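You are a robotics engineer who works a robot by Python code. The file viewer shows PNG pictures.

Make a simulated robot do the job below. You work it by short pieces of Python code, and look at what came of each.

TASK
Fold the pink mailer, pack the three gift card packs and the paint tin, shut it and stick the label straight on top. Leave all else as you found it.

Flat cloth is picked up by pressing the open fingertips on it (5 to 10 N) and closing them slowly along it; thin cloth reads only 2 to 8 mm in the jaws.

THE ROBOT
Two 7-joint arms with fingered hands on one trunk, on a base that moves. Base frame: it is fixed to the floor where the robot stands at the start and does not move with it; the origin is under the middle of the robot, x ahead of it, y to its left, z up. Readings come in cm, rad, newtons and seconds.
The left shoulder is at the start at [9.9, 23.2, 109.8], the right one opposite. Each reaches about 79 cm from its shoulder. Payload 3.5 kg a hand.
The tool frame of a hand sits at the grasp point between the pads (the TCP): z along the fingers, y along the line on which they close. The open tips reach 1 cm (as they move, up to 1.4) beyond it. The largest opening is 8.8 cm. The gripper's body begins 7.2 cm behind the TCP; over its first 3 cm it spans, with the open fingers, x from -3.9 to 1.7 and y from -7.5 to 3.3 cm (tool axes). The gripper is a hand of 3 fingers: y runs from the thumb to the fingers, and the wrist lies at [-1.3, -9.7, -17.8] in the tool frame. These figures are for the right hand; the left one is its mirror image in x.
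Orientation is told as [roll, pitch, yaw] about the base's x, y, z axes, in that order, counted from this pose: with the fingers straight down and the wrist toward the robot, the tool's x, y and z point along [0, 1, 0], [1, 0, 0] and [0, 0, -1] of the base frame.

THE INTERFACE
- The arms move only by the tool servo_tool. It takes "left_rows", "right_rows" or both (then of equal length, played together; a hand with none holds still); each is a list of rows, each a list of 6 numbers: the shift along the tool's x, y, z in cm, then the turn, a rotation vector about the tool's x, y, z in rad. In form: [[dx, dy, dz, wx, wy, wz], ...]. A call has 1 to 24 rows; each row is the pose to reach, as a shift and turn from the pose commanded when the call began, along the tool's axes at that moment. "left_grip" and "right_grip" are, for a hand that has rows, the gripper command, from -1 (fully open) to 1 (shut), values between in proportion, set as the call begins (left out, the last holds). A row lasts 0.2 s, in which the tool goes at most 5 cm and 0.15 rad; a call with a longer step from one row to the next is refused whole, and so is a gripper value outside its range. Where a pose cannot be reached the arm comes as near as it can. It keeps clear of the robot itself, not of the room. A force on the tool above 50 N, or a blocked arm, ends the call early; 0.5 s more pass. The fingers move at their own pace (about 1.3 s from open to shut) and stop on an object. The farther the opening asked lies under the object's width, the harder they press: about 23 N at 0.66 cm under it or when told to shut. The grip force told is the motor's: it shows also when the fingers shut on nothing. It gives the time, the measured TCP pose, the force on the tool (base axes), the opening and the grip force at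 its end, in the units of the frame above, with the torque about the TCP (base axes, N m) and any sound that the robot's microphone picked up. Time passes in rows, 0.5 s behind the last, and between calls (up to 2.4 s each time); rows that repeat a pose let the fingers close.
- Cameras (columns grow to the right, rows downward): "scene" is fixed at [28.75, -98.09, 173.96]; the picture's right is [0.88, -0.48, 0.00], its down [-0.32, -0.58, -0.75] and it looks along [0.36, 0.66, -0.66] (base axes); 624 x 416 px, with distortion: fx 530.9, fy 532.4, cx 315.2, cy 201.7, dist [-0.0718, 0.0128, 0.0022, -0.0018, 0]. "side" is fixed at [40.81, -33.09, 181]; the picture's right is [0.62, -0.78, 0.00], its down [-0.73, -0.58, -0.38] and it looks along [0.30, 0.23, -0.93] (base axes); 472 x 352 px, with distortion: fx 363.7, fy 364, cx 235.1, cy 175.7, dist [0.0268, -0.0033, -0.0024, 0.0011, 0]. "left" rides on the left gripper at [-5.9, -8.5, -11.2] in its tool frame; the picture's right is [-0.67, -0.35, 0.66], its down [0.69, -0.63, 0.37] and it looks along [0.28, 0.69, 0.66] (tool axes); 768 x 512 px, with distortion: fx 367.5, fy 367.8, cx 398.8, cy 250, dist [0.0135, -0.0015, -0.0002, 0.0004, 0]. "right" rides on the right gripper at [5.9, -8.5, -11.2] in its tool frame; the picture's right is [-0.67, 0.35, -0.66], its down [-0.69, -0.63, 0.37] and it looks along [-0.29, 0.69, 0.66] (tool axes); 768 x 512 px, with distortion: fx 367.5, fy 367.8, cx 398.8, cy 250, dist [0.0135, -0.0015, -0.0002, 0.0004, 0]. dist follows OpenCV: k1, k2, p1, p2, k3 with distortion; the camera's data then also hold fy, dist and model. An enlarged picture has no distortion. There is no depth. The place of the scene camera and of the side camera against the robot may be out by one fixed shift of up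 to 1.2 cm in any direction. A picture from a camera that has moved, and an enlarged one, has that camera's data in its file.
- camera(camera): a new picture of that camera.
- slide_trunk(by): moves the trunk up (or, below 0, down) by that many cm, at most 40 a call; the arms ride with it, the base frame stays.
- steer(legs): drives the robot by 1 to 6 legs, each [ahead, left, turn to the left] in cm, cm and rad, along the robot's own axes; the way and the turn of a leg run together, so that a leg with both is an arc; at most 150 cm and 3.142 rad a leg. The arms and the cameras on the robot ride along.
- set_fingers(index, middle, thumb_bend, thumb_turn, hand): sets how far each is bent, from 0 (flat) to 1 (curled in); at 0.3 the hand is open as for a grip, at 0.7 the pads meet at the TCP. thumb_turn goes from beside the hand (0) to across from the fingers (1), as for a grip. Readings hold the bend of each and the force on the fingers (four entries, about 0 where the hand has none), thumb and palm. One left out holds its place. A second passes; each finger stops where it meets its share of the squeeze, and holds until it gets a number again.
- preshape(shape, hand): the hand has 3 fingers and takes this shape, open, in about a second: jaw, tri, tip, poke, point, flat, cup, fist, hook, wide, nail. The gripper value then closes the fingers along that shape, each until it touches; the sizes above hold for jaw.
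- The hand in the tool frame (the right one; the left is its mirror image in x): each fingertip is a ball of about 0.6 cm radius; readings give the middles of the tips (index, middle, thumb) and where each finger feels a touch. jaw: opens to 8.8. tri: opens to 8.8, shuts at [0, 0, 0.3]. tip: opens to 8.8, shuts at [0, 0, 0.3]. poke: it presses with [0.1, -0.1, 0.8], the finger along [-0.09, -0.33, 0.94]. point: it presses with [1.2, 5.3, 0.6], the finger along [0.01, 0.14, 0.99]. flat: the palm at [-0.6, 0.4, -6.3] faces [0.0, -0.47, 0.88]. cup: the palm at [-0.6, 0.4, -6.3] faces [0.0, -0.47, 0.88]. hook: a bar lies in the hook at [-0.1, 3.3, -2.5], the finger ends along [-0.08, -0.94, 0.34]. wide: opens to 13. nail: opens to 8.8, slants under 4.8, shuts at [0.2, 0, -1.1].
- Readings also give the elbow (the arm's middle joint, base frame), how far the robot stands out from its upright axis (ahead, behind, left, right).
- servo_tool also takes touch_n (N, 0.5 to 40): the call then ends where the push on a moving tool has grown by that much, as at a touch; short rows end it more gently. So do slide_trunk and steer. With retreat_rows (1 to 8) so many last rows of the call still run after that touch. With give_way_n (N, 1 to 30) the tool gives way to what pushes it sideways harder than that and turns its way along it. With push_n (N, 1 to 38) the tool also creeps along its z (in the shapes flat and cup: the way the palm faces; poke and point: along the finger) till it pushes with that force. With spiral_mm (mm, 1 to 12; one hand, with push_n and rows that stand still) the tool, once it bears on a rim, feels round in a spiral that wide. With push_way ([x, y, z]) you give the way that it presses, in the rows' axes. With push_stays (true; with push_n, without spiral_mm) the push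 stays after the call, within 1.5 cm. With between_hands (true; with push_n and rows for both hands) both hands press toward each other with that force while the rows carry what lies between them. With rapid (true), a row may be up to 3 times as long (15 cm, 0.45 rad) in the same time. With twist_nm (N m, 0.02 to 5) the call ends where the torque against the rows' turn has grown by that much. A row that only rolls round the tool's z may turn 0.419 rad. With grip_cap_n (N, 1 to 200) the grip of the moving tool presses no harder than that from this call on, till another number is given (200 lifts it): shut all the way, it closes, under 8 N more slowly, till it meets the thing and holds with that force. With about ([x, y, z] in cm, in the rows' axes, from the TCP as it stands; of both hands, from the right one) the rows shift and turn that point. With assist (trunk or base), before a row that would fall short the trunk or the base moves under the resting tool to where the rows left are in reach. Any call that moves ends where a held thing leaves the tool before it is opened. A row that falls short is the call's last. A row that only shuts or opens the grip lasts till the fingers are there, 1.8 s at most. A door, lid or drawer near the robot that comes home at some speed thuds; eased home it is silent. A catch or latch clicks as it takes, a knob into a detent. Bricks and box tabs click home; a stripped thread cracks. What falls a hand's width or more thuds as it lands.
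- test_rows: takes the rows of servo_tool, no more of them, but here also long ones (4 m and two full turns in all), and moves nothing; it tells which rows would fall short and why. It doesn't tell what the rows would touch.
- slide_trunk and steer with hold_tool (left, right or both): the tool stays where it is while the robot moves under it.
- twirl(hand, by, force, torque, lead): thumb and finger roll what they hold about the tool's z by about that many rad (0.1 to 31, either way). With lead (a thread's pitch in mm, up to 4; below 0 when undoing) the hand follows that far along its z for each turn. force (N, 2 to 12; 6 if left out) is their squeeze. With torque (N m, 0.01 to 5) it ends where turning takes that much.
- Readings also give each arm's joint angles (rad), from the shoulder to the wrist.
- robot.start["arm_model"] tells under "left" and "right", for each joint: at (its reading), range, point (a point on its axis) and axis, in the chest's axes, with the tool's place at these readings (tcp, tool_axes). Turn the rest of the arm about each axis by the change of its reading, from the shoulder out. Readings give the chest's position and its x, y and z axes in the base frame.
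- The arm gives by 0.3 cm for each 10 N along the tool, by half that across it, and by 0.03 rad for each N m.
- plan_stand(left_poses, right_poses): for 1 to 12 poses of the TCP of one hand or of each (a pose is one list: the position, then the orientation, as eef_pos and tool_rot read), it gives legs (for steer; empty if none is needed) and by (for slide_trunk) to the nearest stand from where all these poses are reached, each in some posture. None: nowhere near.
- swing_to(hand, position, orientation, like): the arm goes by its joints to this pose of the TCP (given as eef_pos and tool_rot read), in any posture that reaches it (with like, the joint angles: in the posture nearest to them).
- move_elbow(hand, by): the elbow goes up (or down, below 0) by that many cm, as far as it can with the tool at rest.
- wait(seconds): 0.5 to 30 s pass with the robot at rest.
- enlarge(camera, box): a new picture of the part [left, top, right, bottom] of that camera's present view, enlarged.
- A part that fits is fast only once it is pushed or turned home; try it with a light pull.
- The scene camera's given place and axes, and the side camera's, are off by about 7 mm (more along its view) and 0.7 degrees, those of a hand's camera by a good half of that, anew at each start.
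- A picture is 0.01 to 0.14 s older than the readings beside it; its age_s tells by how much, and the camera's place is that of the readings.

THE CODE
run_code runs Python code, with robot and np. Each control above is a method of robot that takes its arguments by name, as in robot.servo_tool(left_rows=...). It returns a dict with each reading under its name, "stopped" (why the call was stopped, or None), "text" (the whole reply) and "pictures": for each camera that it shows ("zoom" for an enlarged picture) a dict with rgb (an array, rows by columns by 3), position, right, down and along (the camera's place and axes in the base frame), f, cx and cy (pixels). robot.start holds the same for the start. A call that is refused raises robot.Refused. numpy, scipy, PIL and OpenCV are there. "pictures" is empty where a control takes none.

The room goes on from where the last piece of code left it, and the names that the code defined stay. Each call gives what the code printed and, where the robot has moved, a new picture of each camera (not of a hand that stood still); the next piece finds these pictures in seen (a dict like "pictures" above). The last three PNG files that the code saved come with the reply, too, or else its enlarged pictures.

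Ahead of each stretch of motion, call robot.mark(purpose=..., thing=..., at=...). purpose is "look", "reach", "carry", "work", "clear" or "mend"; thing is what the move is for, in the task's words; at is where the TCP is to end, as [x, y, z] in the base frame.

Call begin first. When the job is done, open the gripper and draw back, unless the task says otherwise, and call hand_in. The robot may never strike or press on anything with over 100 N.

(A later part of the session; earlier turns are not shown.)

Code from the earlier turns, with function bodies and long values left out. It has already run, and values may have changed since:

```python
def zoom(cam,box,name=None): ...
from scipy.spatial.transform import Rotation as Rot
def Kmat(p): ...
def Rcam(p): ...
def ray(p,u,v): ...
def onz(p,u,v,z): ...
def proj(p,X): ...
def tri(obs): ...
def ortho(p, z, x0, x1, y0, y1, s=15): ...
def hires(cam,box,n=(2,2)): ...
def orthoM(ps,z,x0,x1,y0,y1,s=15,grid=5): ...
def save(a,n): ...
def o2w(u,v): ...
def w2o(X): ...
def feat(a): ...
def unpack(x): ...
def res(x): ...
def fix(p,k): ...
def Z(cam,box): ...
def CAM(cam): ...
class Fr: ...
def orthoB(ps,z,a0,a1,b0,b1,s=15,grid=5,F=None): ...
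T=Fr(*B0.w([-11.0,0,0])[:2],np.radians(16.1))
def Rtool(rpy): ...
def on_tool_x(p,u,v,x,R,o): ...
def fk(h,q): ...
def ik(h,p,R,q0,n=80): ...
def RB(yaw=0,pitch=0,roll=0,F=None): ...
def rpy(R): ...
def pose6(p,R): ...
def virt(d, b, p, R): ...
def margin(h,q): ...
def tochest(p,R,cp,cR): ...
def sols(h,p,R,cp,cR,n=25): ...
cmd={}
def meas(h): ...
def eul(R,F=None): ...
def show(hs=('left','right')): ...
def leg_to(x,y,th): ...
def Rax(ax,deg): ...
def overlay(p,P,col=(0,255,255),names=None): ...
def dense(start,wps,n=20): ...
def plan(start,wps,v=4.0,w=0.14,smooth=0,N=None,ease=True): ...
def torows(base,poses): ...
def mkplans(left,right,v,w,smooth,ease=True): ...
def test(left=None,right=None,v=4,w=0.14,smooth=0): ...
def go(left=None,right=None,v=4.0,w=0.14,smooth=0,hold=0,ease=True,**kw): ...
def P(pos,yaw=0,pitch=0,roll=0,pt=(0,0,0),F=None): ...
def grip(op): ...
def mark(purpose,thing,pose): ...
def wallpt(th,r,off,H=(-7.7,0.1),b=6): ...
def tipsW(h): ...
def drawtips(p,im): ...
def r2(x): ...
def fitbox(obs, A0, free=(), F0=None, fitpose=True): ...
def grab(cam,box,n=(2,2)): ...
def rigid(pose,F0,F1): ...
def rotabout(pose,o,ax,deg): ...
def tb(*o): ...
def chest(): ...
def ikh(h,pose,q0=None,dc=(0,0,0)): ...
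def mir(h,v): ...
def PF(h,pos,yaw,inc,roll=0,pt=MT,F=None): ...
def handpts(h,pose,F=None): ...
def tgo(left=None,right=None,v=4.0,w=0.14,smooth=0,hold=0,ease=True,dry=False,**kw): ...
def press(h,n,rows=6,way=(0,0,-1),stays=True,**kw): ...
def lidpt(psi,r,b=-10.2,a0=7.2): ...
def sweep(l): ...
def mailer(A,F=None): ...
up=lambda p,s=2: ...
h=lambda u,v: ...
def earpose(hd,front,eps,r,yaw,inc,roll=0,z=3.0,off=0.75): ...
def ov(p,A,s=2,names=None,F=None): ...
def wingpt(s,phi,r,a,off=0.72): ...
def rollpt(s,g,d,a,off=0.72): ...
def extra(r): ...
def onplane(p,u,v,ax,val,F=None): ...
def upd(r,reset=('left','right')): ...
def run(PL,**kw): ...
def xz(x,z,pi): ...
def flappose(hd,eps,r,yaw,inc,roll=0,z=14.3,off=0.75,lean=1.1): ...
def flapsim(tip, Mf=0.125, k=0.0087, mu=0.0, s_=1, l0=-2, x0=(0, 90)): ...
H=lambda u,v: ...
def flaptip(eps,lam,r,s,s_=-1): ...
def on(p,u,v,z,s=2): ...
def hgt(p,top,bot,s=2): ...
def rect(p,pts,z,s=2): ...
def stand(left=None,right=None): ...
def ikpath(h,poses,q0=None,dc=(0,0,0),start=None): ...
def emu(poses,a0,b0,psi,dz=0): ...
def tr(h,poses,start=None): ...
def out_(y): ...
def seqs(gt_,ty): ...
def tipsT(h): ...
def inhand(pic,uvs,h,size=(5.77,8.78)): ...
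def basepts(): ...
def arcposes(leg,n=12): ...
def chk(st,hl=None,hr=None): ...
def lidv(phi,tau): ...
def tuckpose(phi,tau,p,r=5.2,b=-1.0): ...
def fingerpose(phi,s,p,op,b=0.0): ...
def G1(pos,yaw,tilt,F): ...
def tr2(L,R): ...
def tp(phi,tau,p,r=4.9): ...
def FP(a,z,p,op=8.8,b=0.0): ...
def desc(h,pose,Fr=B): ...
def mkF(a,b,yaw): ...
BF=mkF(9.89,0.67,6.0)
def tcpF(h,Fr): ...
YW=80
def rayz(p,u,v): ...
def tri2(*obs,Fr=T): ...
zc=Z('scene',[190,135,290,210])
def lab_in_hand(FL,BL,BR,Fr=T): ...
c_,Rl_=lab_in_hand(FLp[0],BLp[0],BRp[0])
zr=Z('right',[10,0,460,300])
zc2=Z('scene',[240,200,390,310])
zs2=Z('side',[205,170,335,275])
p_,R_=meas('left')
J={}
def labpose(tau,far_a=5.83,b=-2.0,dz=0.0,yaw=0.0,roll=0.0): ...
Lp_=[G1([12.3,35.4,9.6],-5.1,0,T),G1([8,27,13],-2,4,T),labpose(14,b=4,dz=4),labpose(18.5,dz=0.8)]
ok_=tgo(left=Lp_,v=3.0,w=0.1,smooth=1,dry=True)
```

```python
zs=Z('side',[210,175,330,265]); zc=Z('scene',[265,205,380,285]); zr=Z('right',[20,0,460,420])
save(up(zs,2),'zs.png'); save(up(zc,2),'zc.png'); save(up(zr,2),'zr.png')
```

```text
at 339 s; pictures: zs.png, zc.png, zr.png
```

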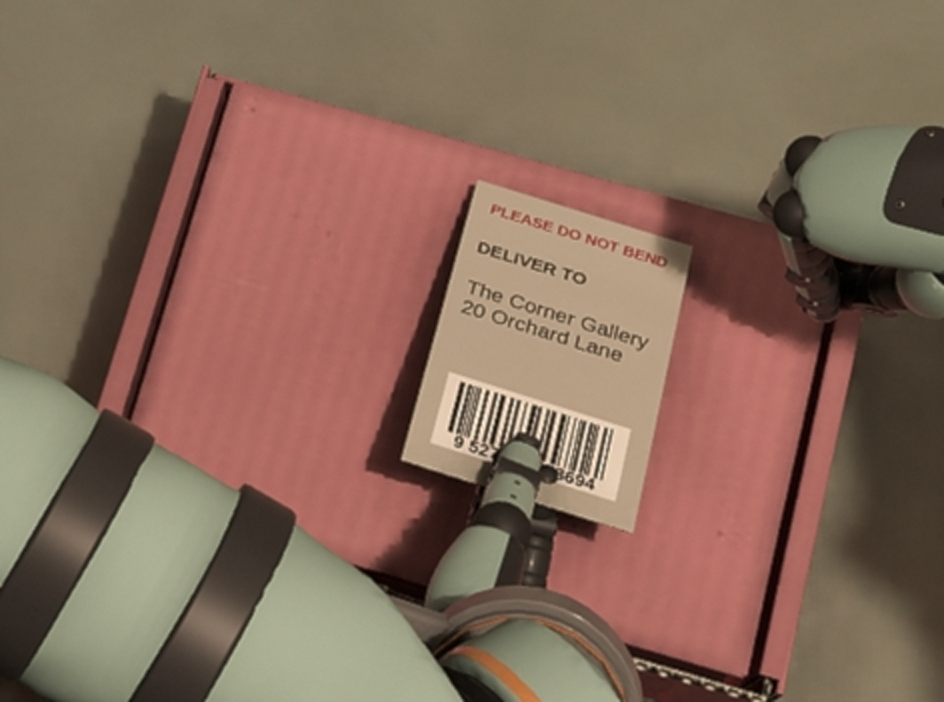

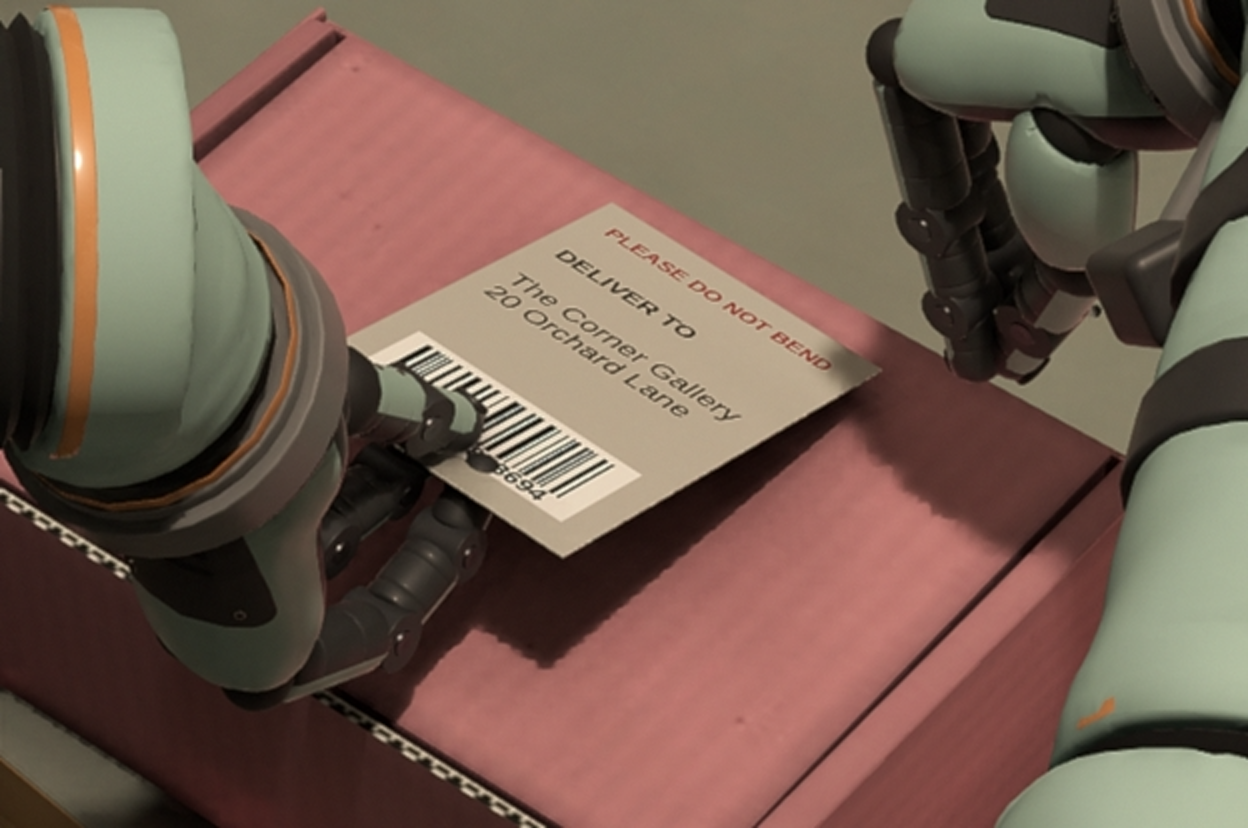

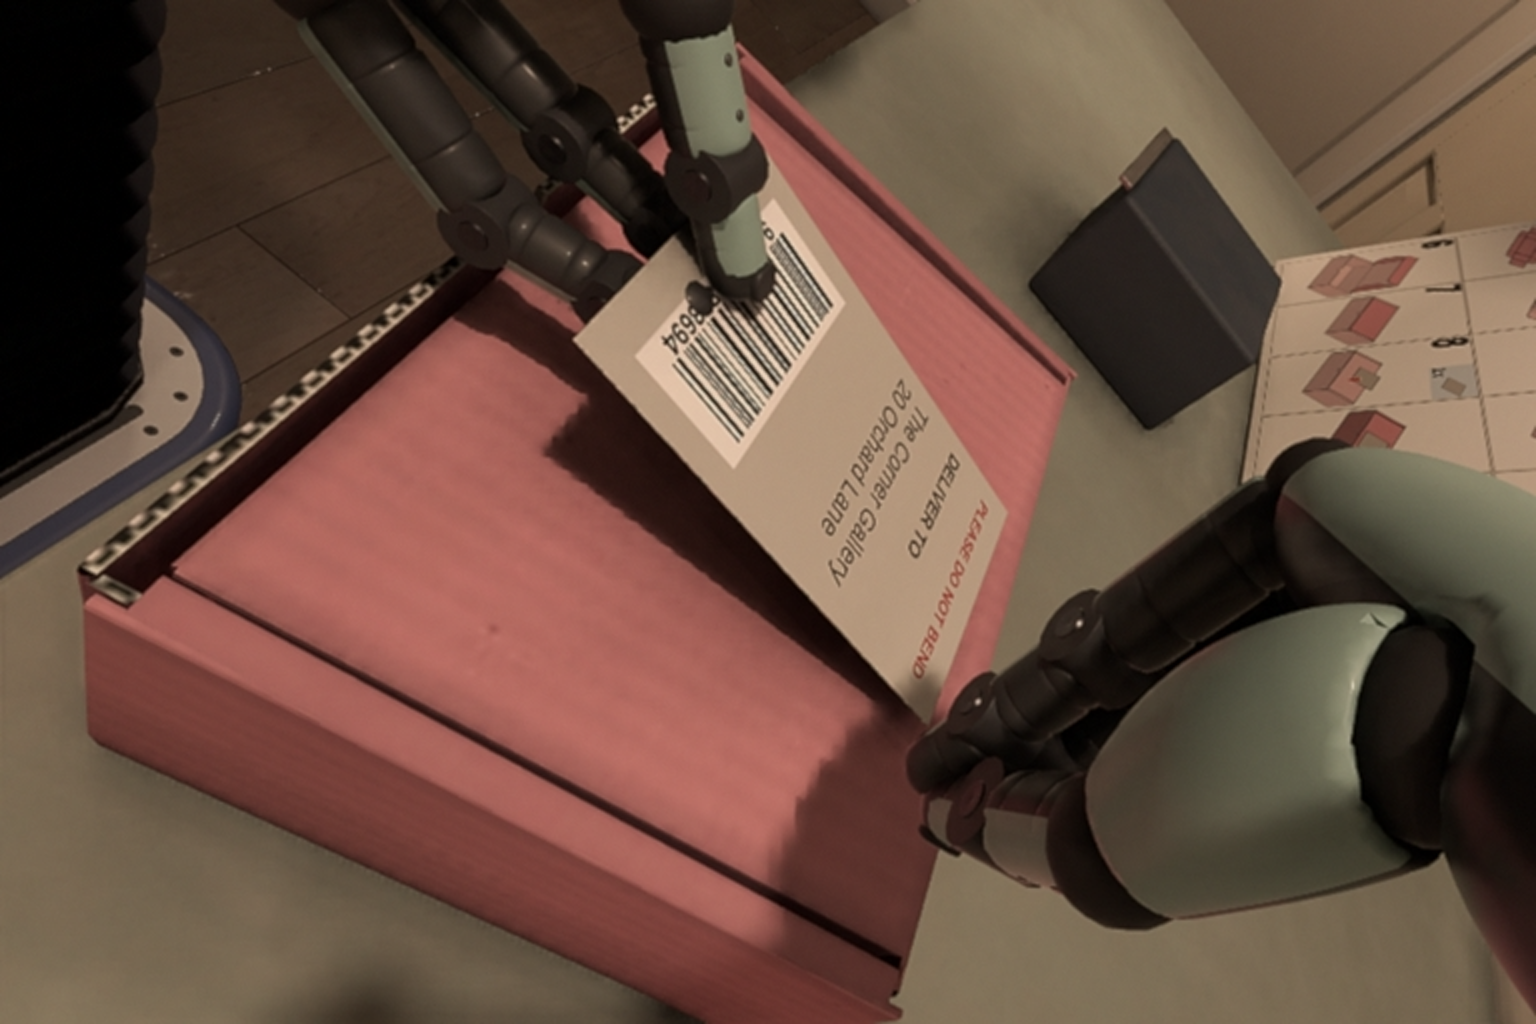

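```python
BLp=tri2((zs,478,180),(zc,612,203),Fr=BF); BRp=tri2((zs,692,246),(zc,882,369),Fr=BF); FRp=tri2((zs,634,532),(zc,562,558),Fr=BF)
print(BLp,BRp,FRp)
print(tri2((zs,478,180),(zc,612,203),(zr,1007,516),Fr=BF),tri2((zs,692,246),(zc,882,369),(zr,927,728),Fr=BF),tri2((zs,634,532),(zc,562,558),(zr,574,341),Fr=BF))
print('FL',tri2((zs,401,458),(seen['left'],2*464,2*259),Fr=BF) if 'dist' not in seen['left'] else '')
print('box BL',tri2((zs,206,65),(zc,323,7),Fr=BF),'lid BL',tri2((zs,232,83),(zc,345,32),Fr=BF))
ex=BRp[0]-FRp[0]; ey=BLp[0]-BRp[0]
print(np.linalg.norm(ex),np.linalg.norm(ey),'tilt',np.degrees(np.arcsin(ex[2]/np.linalg.norm(ex))),'roll',np.degrees(np.arcsin(ey[2]/np.linalg.norm(ey))),'yaw',np.degrees(np.arctan2(ex[1],ex[0])),np.degrees(np.arctan2(-ey[0],ey[1])))
print('PIP',tri2((zc,399,645),(zr,472,238),Fr=BF))
# yaw seen in the side picture alone (label edge against the lid's edges)
for nm,(pa_,pb_,za,zb_) in dict(far=((478,180),(692,246),8.3,8.3),near=((401,458),(634,532),11.9,11.9),lidback=((232,83),(760,218),7.5,7.5),rimR=((783,692),(862,320),7.5,7.5)).items():
    u_=BF.l(T.w(on(zs,*pa_,za))); v_=BF.l(T.w(on(zs,*pb_,zb_))); d_=v_-u_; print(nm,u_,v_,np.degrees(np.arctan2(d_[1],d_[0])))
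```

```text
(array([6.08, 1.75, 8.59]), [0.0, 0.0]) (array([ 5.97, -5.83,  8.2 ]), [0.01, 0.01]) (array([-4.96, -5.83, 11.58]), [0.03, 0.03])
(array([6.18, 1.76, 8.52]), [0.08, 0.05, 0.12]) (array([ 6.03, -5.83,  8.14]), [0.05, 0.03, 0.06]) (array([-4.89, -5.8 , 11.51]), [0.06, 0.05, 0.07])
FL 
box BL (array([ 7.94, 11.98,  7.45]), [0.02, 0.02]) lid BL (array([ 7.49, 10.91,  7.58]), [0.02, 0.02])
11.437485319838004 7.588944909168195 tilt -17.180884828912767 roll 2.9263936222805778 yaw 0.023391144411640908 -0.813884327308369
PIP (array([-7.49, -3.54,  9.6 ]), [0.02, 0.02])
far [6.18 1.75 8.3 ] [ 5.93 -5.81  8.3 ] -91.88014967354012
near [-4.79  1.82 11.9 ] [-5.01 -5.82 11.9 ] -91.66051256309147
lidback [ 7.51 10.92  7.5 ] [ 7.85 -7.91  7.5 ] -88.97117449193873
rimR [ -7.67 -12.     7.5 ] [  5.26 -11.99   7.5 ] 0.028819517417869093
at 339 s; pictures: none, as the robot has not moved
```

```python
cmd['left']=meas('left'); cmd['right']=meas('right')
FLv=FRp[0]+(BLp[0]-BRp[0])
c_,Rl_=lab_in_hand(FLv,BLp[0],BRp[0],BF); print(c_,Rl_)
lp_=labpose(17.3,far_a=5.85,b=-2.0,dz=0.06)
print(BF.l(lp_[0]))
Rp_=[P([4.7,-5,12.0],YW,0,F=BF),P([4.9,-2.0,9.6],YW,0,F=BF)]
ok_=tgo(left=[lp_],right=Rp_,v=1.6,w=0.05,smooth=1,dry=True)
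if ok_:
    mark('carry','label',lp_)
    r=tgo(left=[lp_],right=Rp_,v=1.6,w=0.05,smooth=1,hold=1)
    show(); print(BF.l(meas('left')[0]),BF.l(meas('right')[0]))
    zs=Z('side',[210,175,330,265]); zc=Z('scene',[265,205,380,285]); zl=Z('left',[330,180,660,470])
    save(up(zs,2),'zs.png'); save(up(zc,2),'zc.png'); save(up(zl,2),'zl.png')
```

```text
[ 0.56 -0.65  5.02] [[ 0.04 -0.99  0.12]
 [-0.12 -0.13 -0.98]
 [ 0.99  0.02 -0.12]]
[-4.5  -1.63 10.65]
7 rows; every row is in reach
>> ["left joints allow a turn about the tool's z of: [0.873, -2.793]", "right joints allow a turn about the tool's z of: [1.571, -0.873]"]
t 342.1 stopped: None []
left tcp [-3.94 -2.08 10.7 ] ypr [-161.4   64.7   14.1] F [ 0.59 -0.43 -0.1 ] open 0.03 gf 11.6 ff [9.5, 3.8, 0.0, 0.0, 13.1, 0.0]
   tips [-3.73 -1.16 10.54] [-3.75 -3.1  10.26] [-3.58 -1.93 11.13] q [ 1.52  0.1  -1.45  1.49  1.42 -1.79 -0.62] el [-14.  25.  32.]
right tcp [ 5.53 -2.49  9.72] ypr [81.2 -0.1 -0.1] F [ 1.11 -0.74 -0.6 ] open 0.01 gf 10.4 ff [0.0, 0.1, 0.1, 0.0, 0.0, 0.0]
   tips [ 4.99 -2.22  9.42] [ 6.55 -2.56  9.55] [ 5.52 -2.85  9.62] q [ 1.    0.59 -0.62  1.27  1.92 -1.59 -0.43] el [-21. -24.  24.]
[-4.54 -1.6  10.7 ] [ 4.92 -2.27  9.72]
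at 342 s; pictures: scene, right, left, side, zs.png, zc.png, zl.png
```

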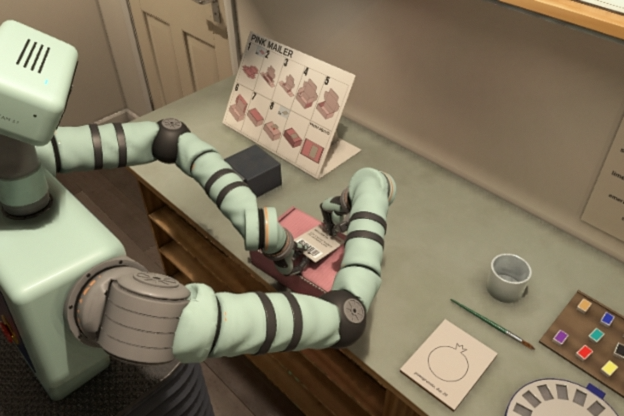

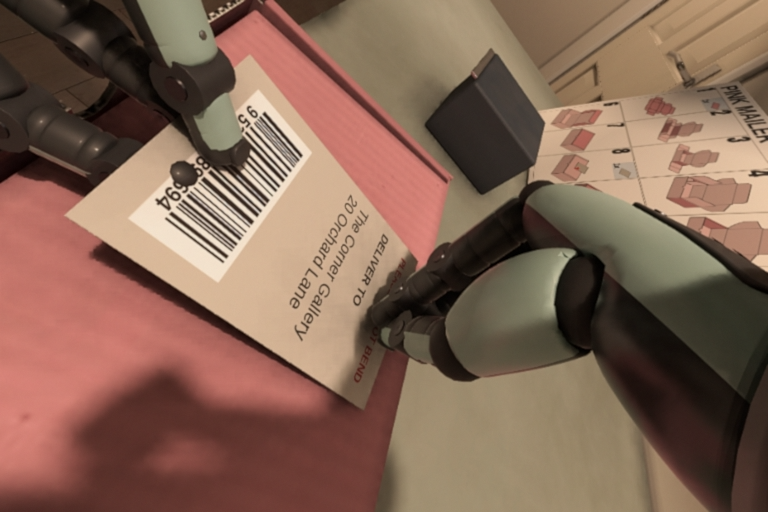

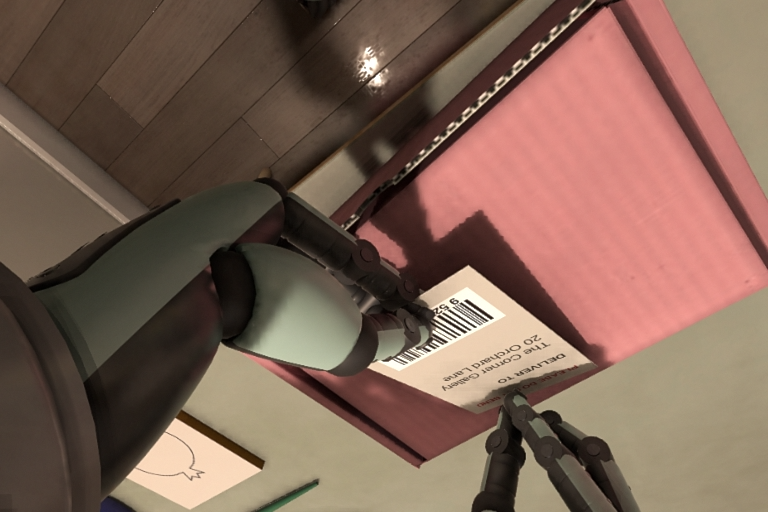

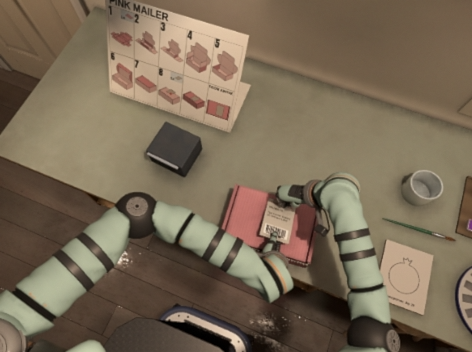

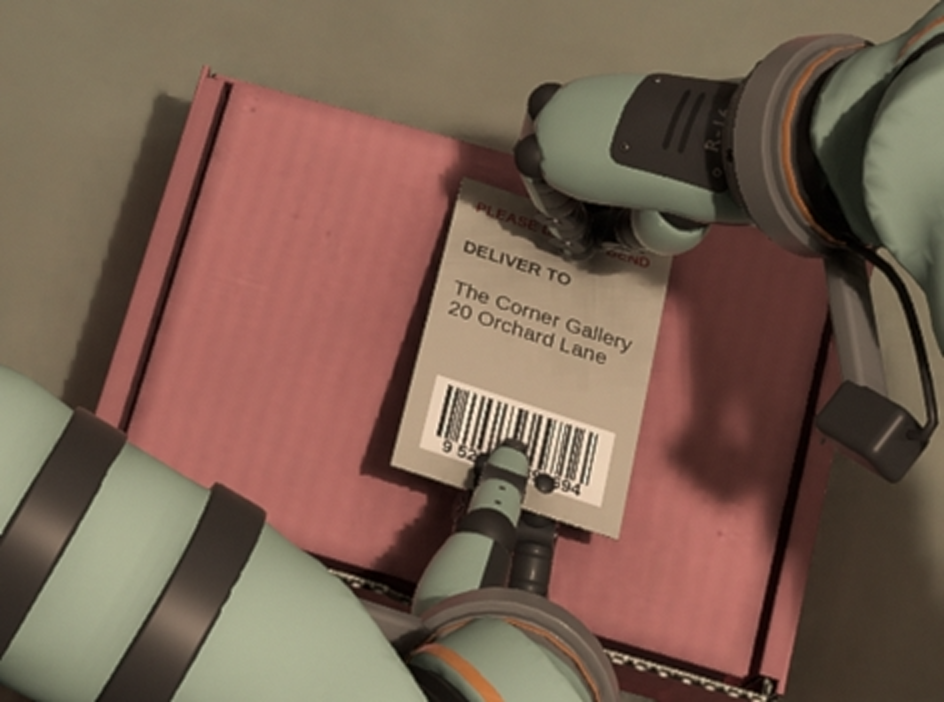

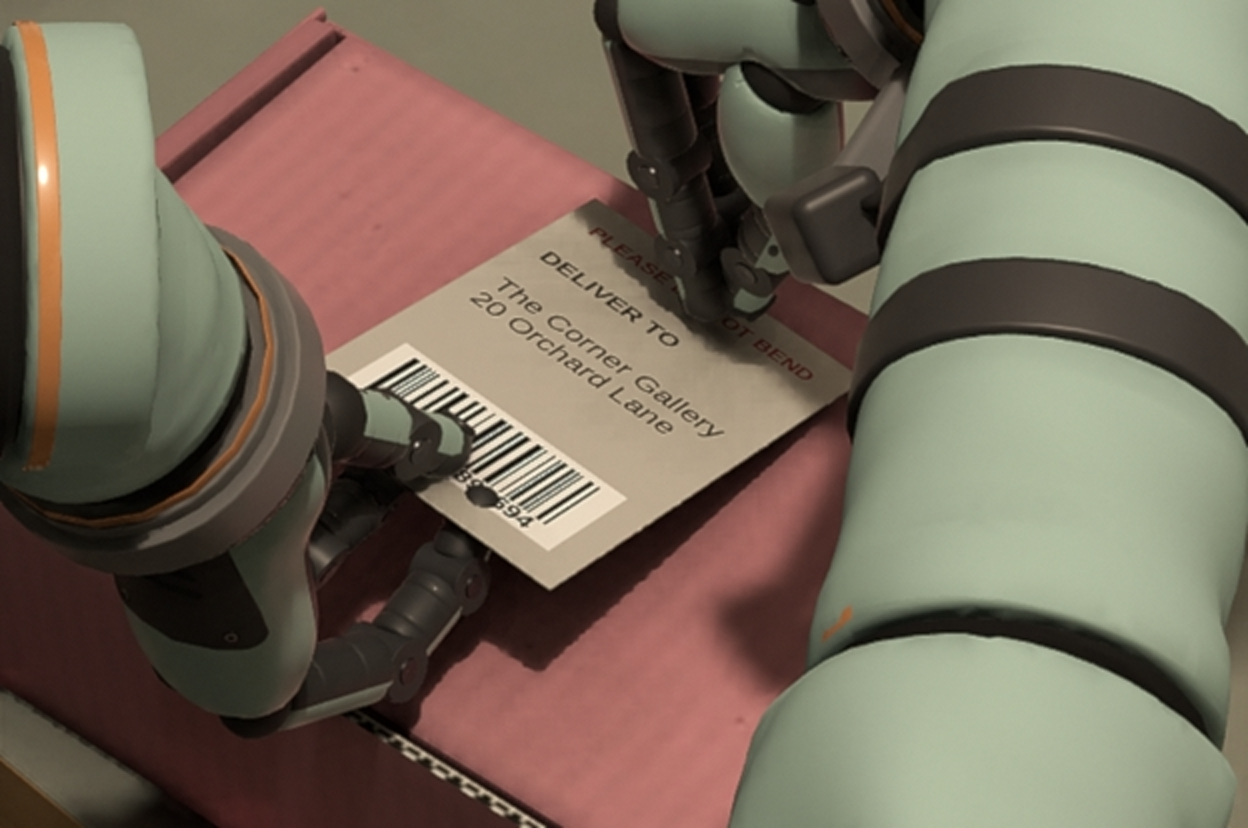

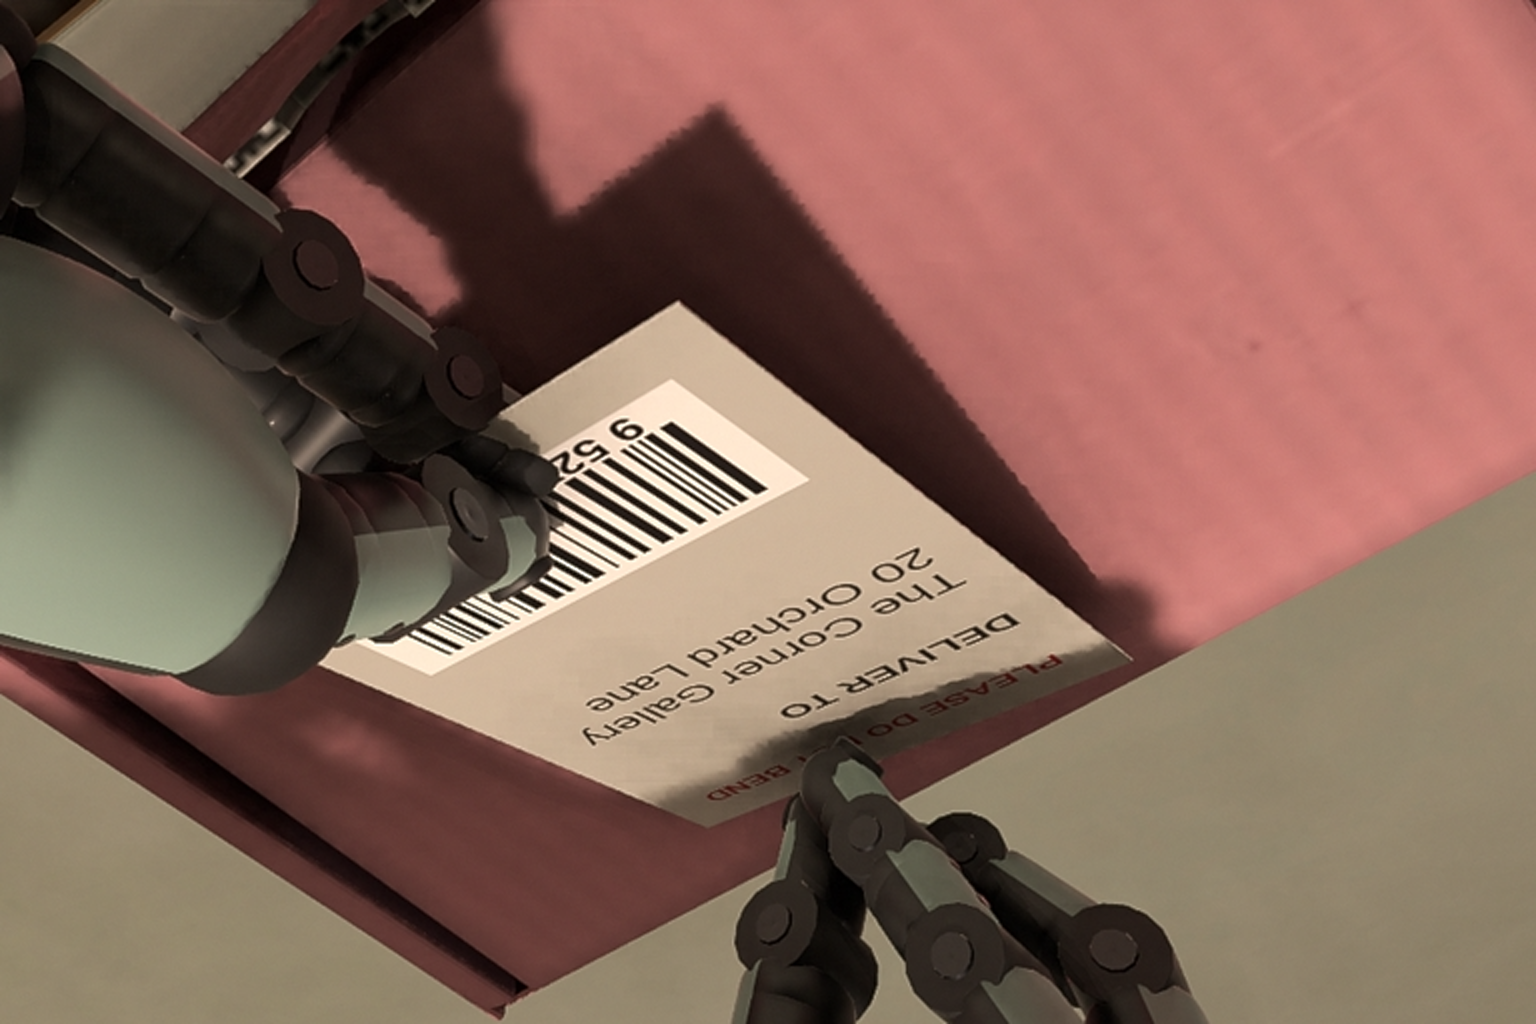

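```python
zr=Z('right',[40,30,450,430]); save(up(zr,2),'zr.png')
BLp=tri2((zs,462,179),(zc,597,199),(zl,1133,660),Fr=BF); FLp=tri2((zs,391,465),(zl,679,301),Fr=BF); FRp=tri2((zs,618,539),(zc,552,590),Fr=BF)
print(BLp,FLp,FRp, tri2((zs,462,179),(zc,597,199),Fr=BF))
ex=BLp[0]-FLp[0]; ey=FLp[0]-FRp[0]
print(np.linalg.norm(ex),np.linalg.norm(ey),'tilt',np.degrees(np.arcsin(ex[2]/np.linalg.norm(ex))),'roll',np.degrees(np.arcsin(ey[2]/np.linalg.norm(ey))),'yaw',np.degrees(np.arctan2(ex[1],ex[0])),np.degrees(np.arctan2(-ey[0],ey[1])))
print('BR',BLp[0]-ey)
print('lidBR',tri2((zl,528,989),(zs2,790,245),Fr=BF), 'spotL', tri2((zl,1254,346),(zs,328,233),(zc,304,204),Fr=BF))
```

```text
(array([6.09, 2.27, 8.42]), [0.07, 0.06, 0.05]) (array([-4.94,  2.07, 11.29]), [0.01, 0.01]) (array([-5.  , -5.52, 10.42]), [0.02, 0.02]) (array([6.08, 2.26, 8.38]), [0.06, 0.06])
11.395073948512437 7.6442278541260515 tilt -14.576385121321827 roll 6.528468573252239 yaw 1.0144400082744476 -0.4386630136891572
BR [ 6.03 -5.33  7.55]
lidBR (array([  7.6 , -10.87,   7.48]), [0.03, 0.03]) spotL (array([1.99, 6.4 , 8.97]), [0.33, 0.71, 0.67])
at 342 s; pictures: zr.png
```

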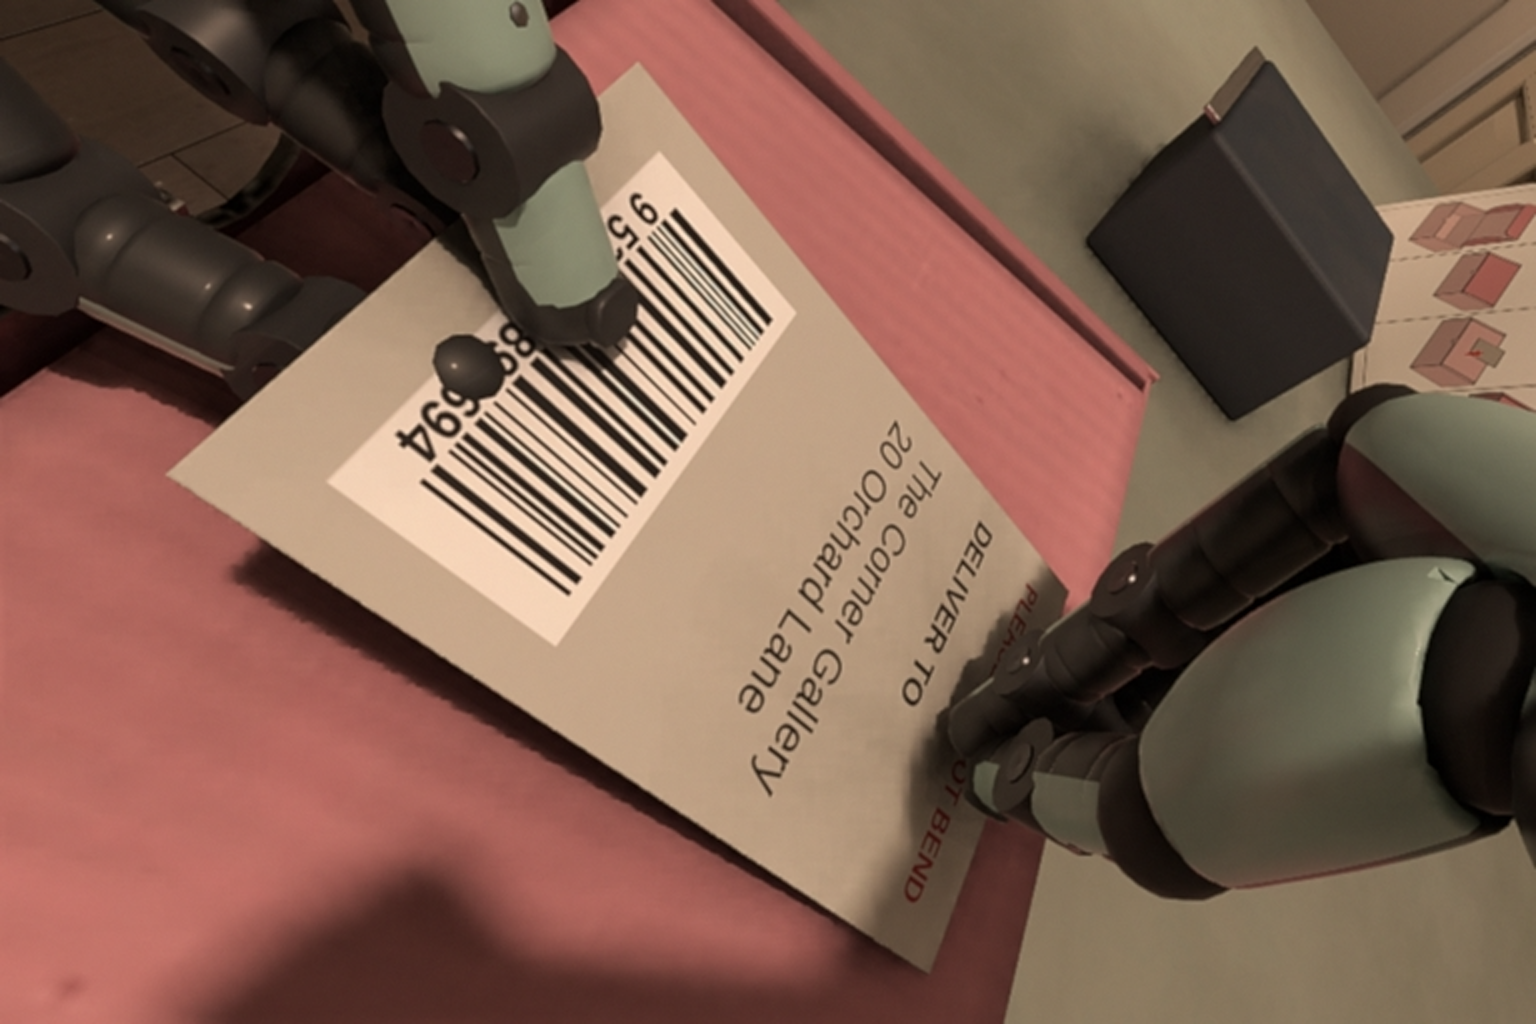

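```python
cmd['left']=meas('left'); cmd['right']=meas('right')
c_,Rl_=lab_in_hand(FLp[0],BLp[0],BLp[0]-ey,BF); print(c_,Rl_)
lp_=labpose(16.3,far_a=5.9,b=-2.0,dz=0.15,roll=2.0)
print(BF.l(lp_[0]), BF.l(lp_[0]+lp_[1]@J['PIP']), BF.l(lp_[0]+lp_[1]@np.array([-0.9,3.1,-2.2])))
mark('carry','label',lp_)
r=tgo(left=[lp_],right=[P([4.9,-2.0,9.2],YW,0,F=BF)],v=0.3,w=0.035,hold=1,grip_cap_n=8)
show()
zs=Z('side',[210,175,330,265]); zc=Z('scene',[265,205,380,285]); zl=Z('left',[330,180,660,470])
save(up(zs,2),'zs.png'); save(up(zc,2),'zc.png'); save(up(zl,2),'zl.png')
```

```text
[ 0.26 -0.91  5.15] [[ 0.03 -0.97  0.23]
 [-0.17 -0.23 -0.96]
 [ 0.99 -0.01 -0.17]]
[-4.64 -1.89 10.63] [-7.86 -3.72  9.1 ] [-8.03 -1.6   8.72]
>> ["left joints allow a turn about the tool's z of: [1.047, -2.618]", "right joints allow a turn about the tool's z of: [1.571, -0.873]"]
t 343.6 stopped: None []
left tcp [-3.84 -2.46 10.5 ] ypr [-154.4   61.8   22. ] F [-0.01 -0.32 -0.3 ] open 0.03 gf 7.5 ff [5.7, 1.6, 0.0, 0.0, 7.3, 0.0]
   tips [-3.66 -1.98 10.11] [-3.73 -3.36 10.08] [-3.32 -2.35 10.88] q [ 1.49  0.13 -1.42  1.53  1.37 -1.73 -0.64] el [-13.  26.  32.]
right tcp [ 5.59 -2.12  9.22] ypr [81.8  0.  -0.1] F [0.06 0.73 0.5 ] open 0.01 gf 8.1 ff [0.0, 0.0, 0.0, 0.0, 0.0, 0.0]
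   tips [ 5.08 -2.07  8.97] [ 6.46 -2.17  9.  ] [ 5.65 -2.5   9.01] q [ 1.    0.58 -0.62  1.26  1.92 -1.59 -0.45] el [-21. -24.  24.]
at 344 s; pictures: scene, right, left, side, zs.png, zc.png, zl.png
```

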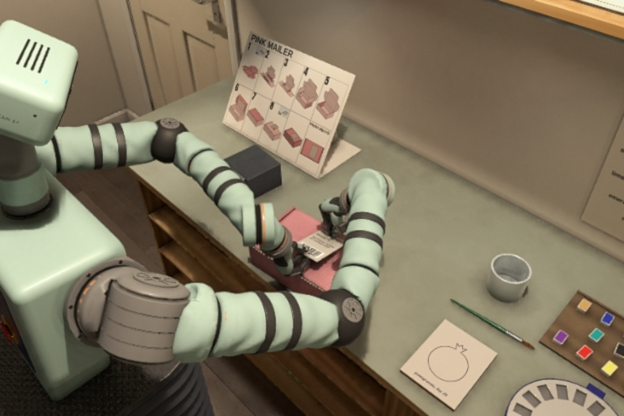

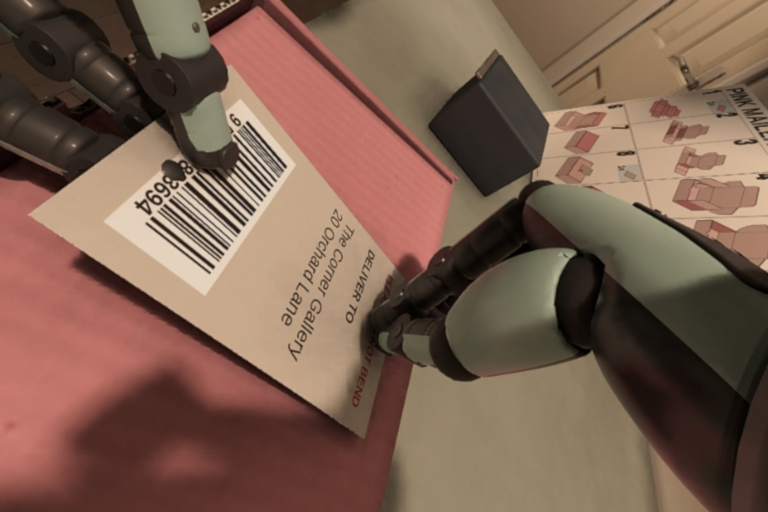

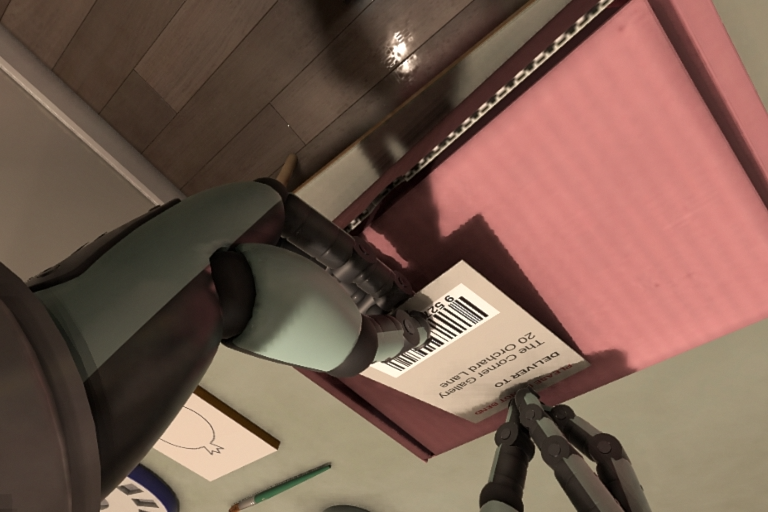

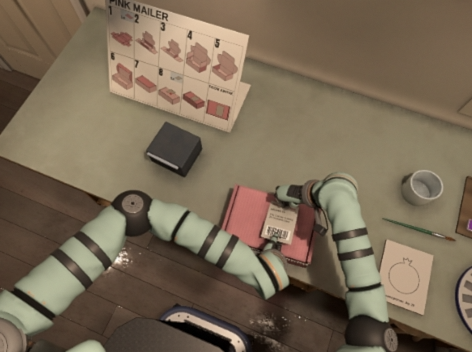

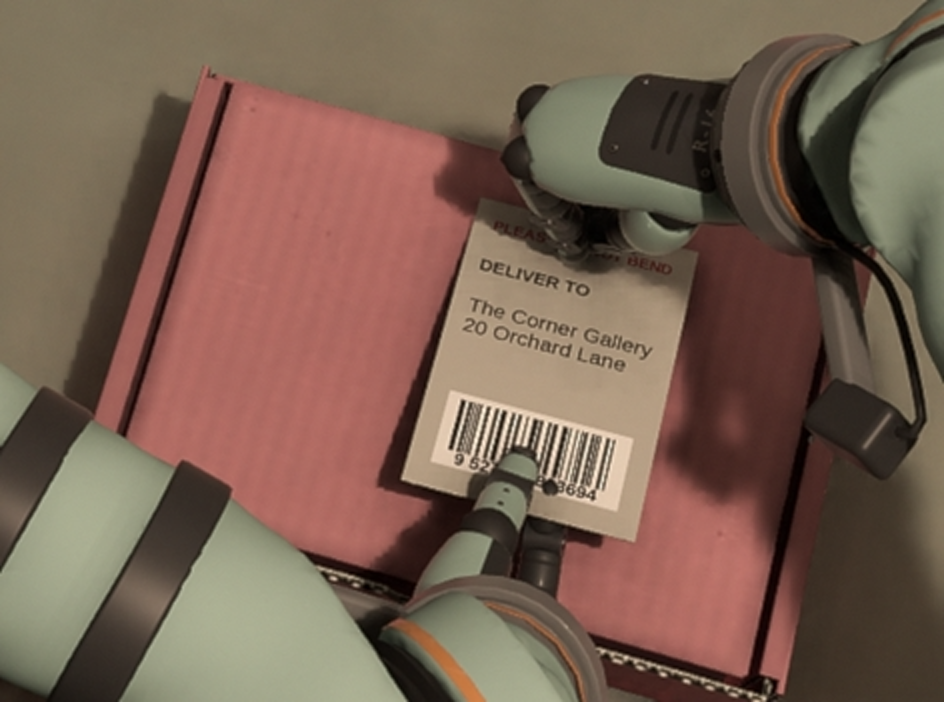

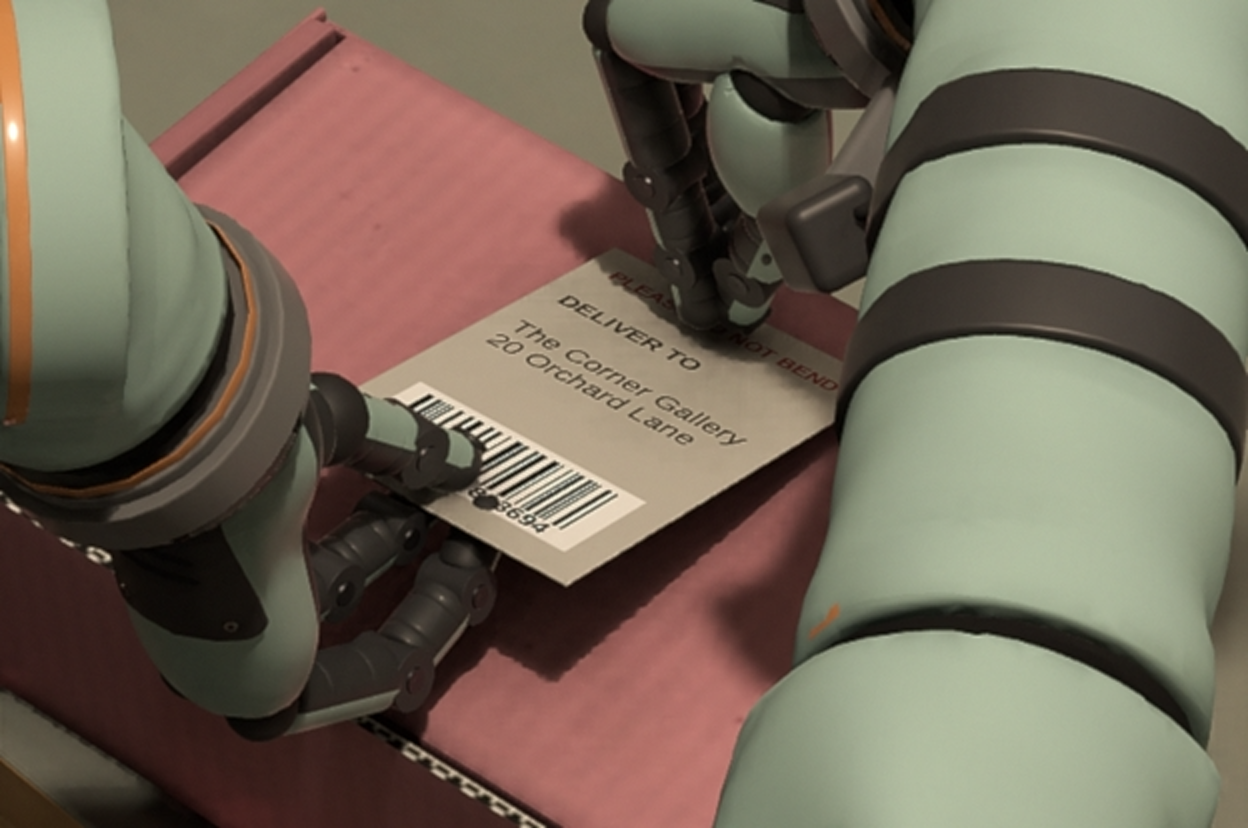

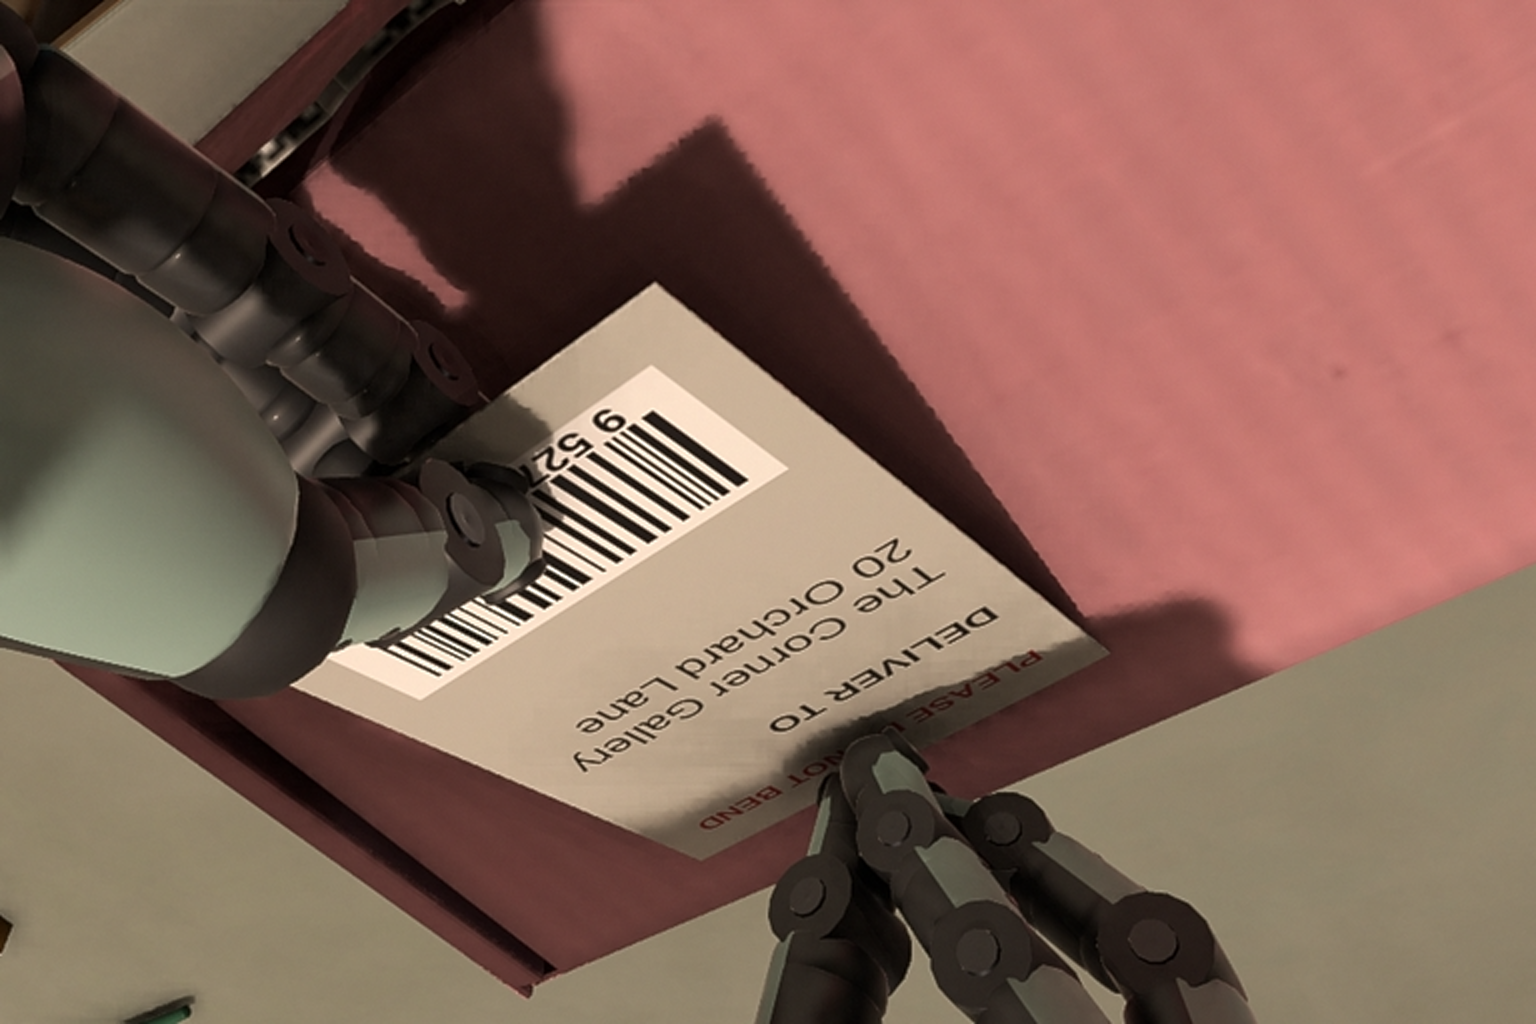

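```python
BLp=tri2((zs,481,199),(zc,611,249),(zl,1110,653),Fr=BF); FLp=tri2((zs,401,479),(zl,655,282),Fr=BF); FRp=tri2((zs,636,542),(zc,567,586),Fr=BF); BRp=tri2((zs,698,253),(zl,701,860),Fr=BF)
print(BLp,FLp,FRp,BRp)
ex=(BLp[0]-FLp[0]+BRp[0]-FRp[0])/2; ey=(FLp[0]-FRp[0]+BLp[0]-BRp[0])/2
print(np.linalg.norm(ex),np.linalg.norm(ey),'tilt',np.degrees(np.arcsin(ex[2]/np.linalg.norm(ex))),'roll',np.degrees(np.arcsin(ey[2]/np.linalg.norm(ey))),'yaw',np.degrees(np.arctan2(ex[1],ex[0])),np.degrees(np.arctan2(-ey[0],ey[1])))
print('PIP index',tri2((zc,343,595),(zl,302,245),Fr=BF))
print(BF.l(meas('left')[0]),BF.l(meas('right')[0]))
```

```text
(array([5.75, 1.49, 7.57]), [0.04, 0.03, 0.02]) (array([-5.19,  1.6 , 10.59]), [0.07, 0.07]) (array([-5.09, -6.03, 10.98]), [0.01, 0.01]) (array([ 5.83, -6.13,  7.93]), [0.05, 0.05])
11.34230771756768 7.633314339123627 tilt -15.504997399790701 roll -2.8460565944311607 yaw -0.5624766794654662 0.6594665010696662
PIP index (array([-7.38, -1.7 ,  9.47]), [0.24, 0.24])
[-4.44 -1.99 10.5 ] [ 4.99 -1.9   9.22]
at 344 s; pictures: none, as the robot has not moved
```

```python
mark('work','label',P([4.9,-2.0,8.8],YW,0,F=BF))
press('right',2.5,rows=4,stays=True)
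show()
zs=Z('side',[210,175,330,265]); zc=Z('scene',[265,205,380,285]); zl=Z('left',[330,180,660,470])
save(up(zs,2),'zs.png'); save(up(zc,2),'zc.png'); save(up(zl,2),'zl.png')
```

```text
["right joints allow a turn about the tool's z of: [1.571, -0.873]"]
t 345.2 stopped: None []
left tcp [-3.86 -2.46 10.49] ypr [-154.5   61.8   21.9] F [-0.37  0.14 -0.1 ] open 0.03 gf 8.0 ff [5.7, 2.2, 0.0, 0.1, 7.4, 0.1]
   tips [-3.68 -1.98 10.1 ] [-3.75 -3.36 10.07] [-3.34 -2.34 10.87] q [ 1.49  0.13 -1.42  1.52  1.37 -1.72 -0.64] el [-13.  26.  32.]
right tcp [ 5.7  -2.14  8.93] ypr [81.8  0.  -0.1] F [2.73 0.15 3.4 ] open 0.01 gf 8.1 ff [0.0, 0.0, 0.0, 0.1, 0.1, 0.0]
   tips [ 5.24 -1.9   8.58] [ 6.57 -2.19  8.71] [ 5.76 -2.52  8.72] q [ 0.99  0.58 -0.62  1.25  1.92 -1.59 -0.46] el [-21. -24.  24.]
at 345 s; pictures: scene, side, zs.png, zc.png, zl.png
```

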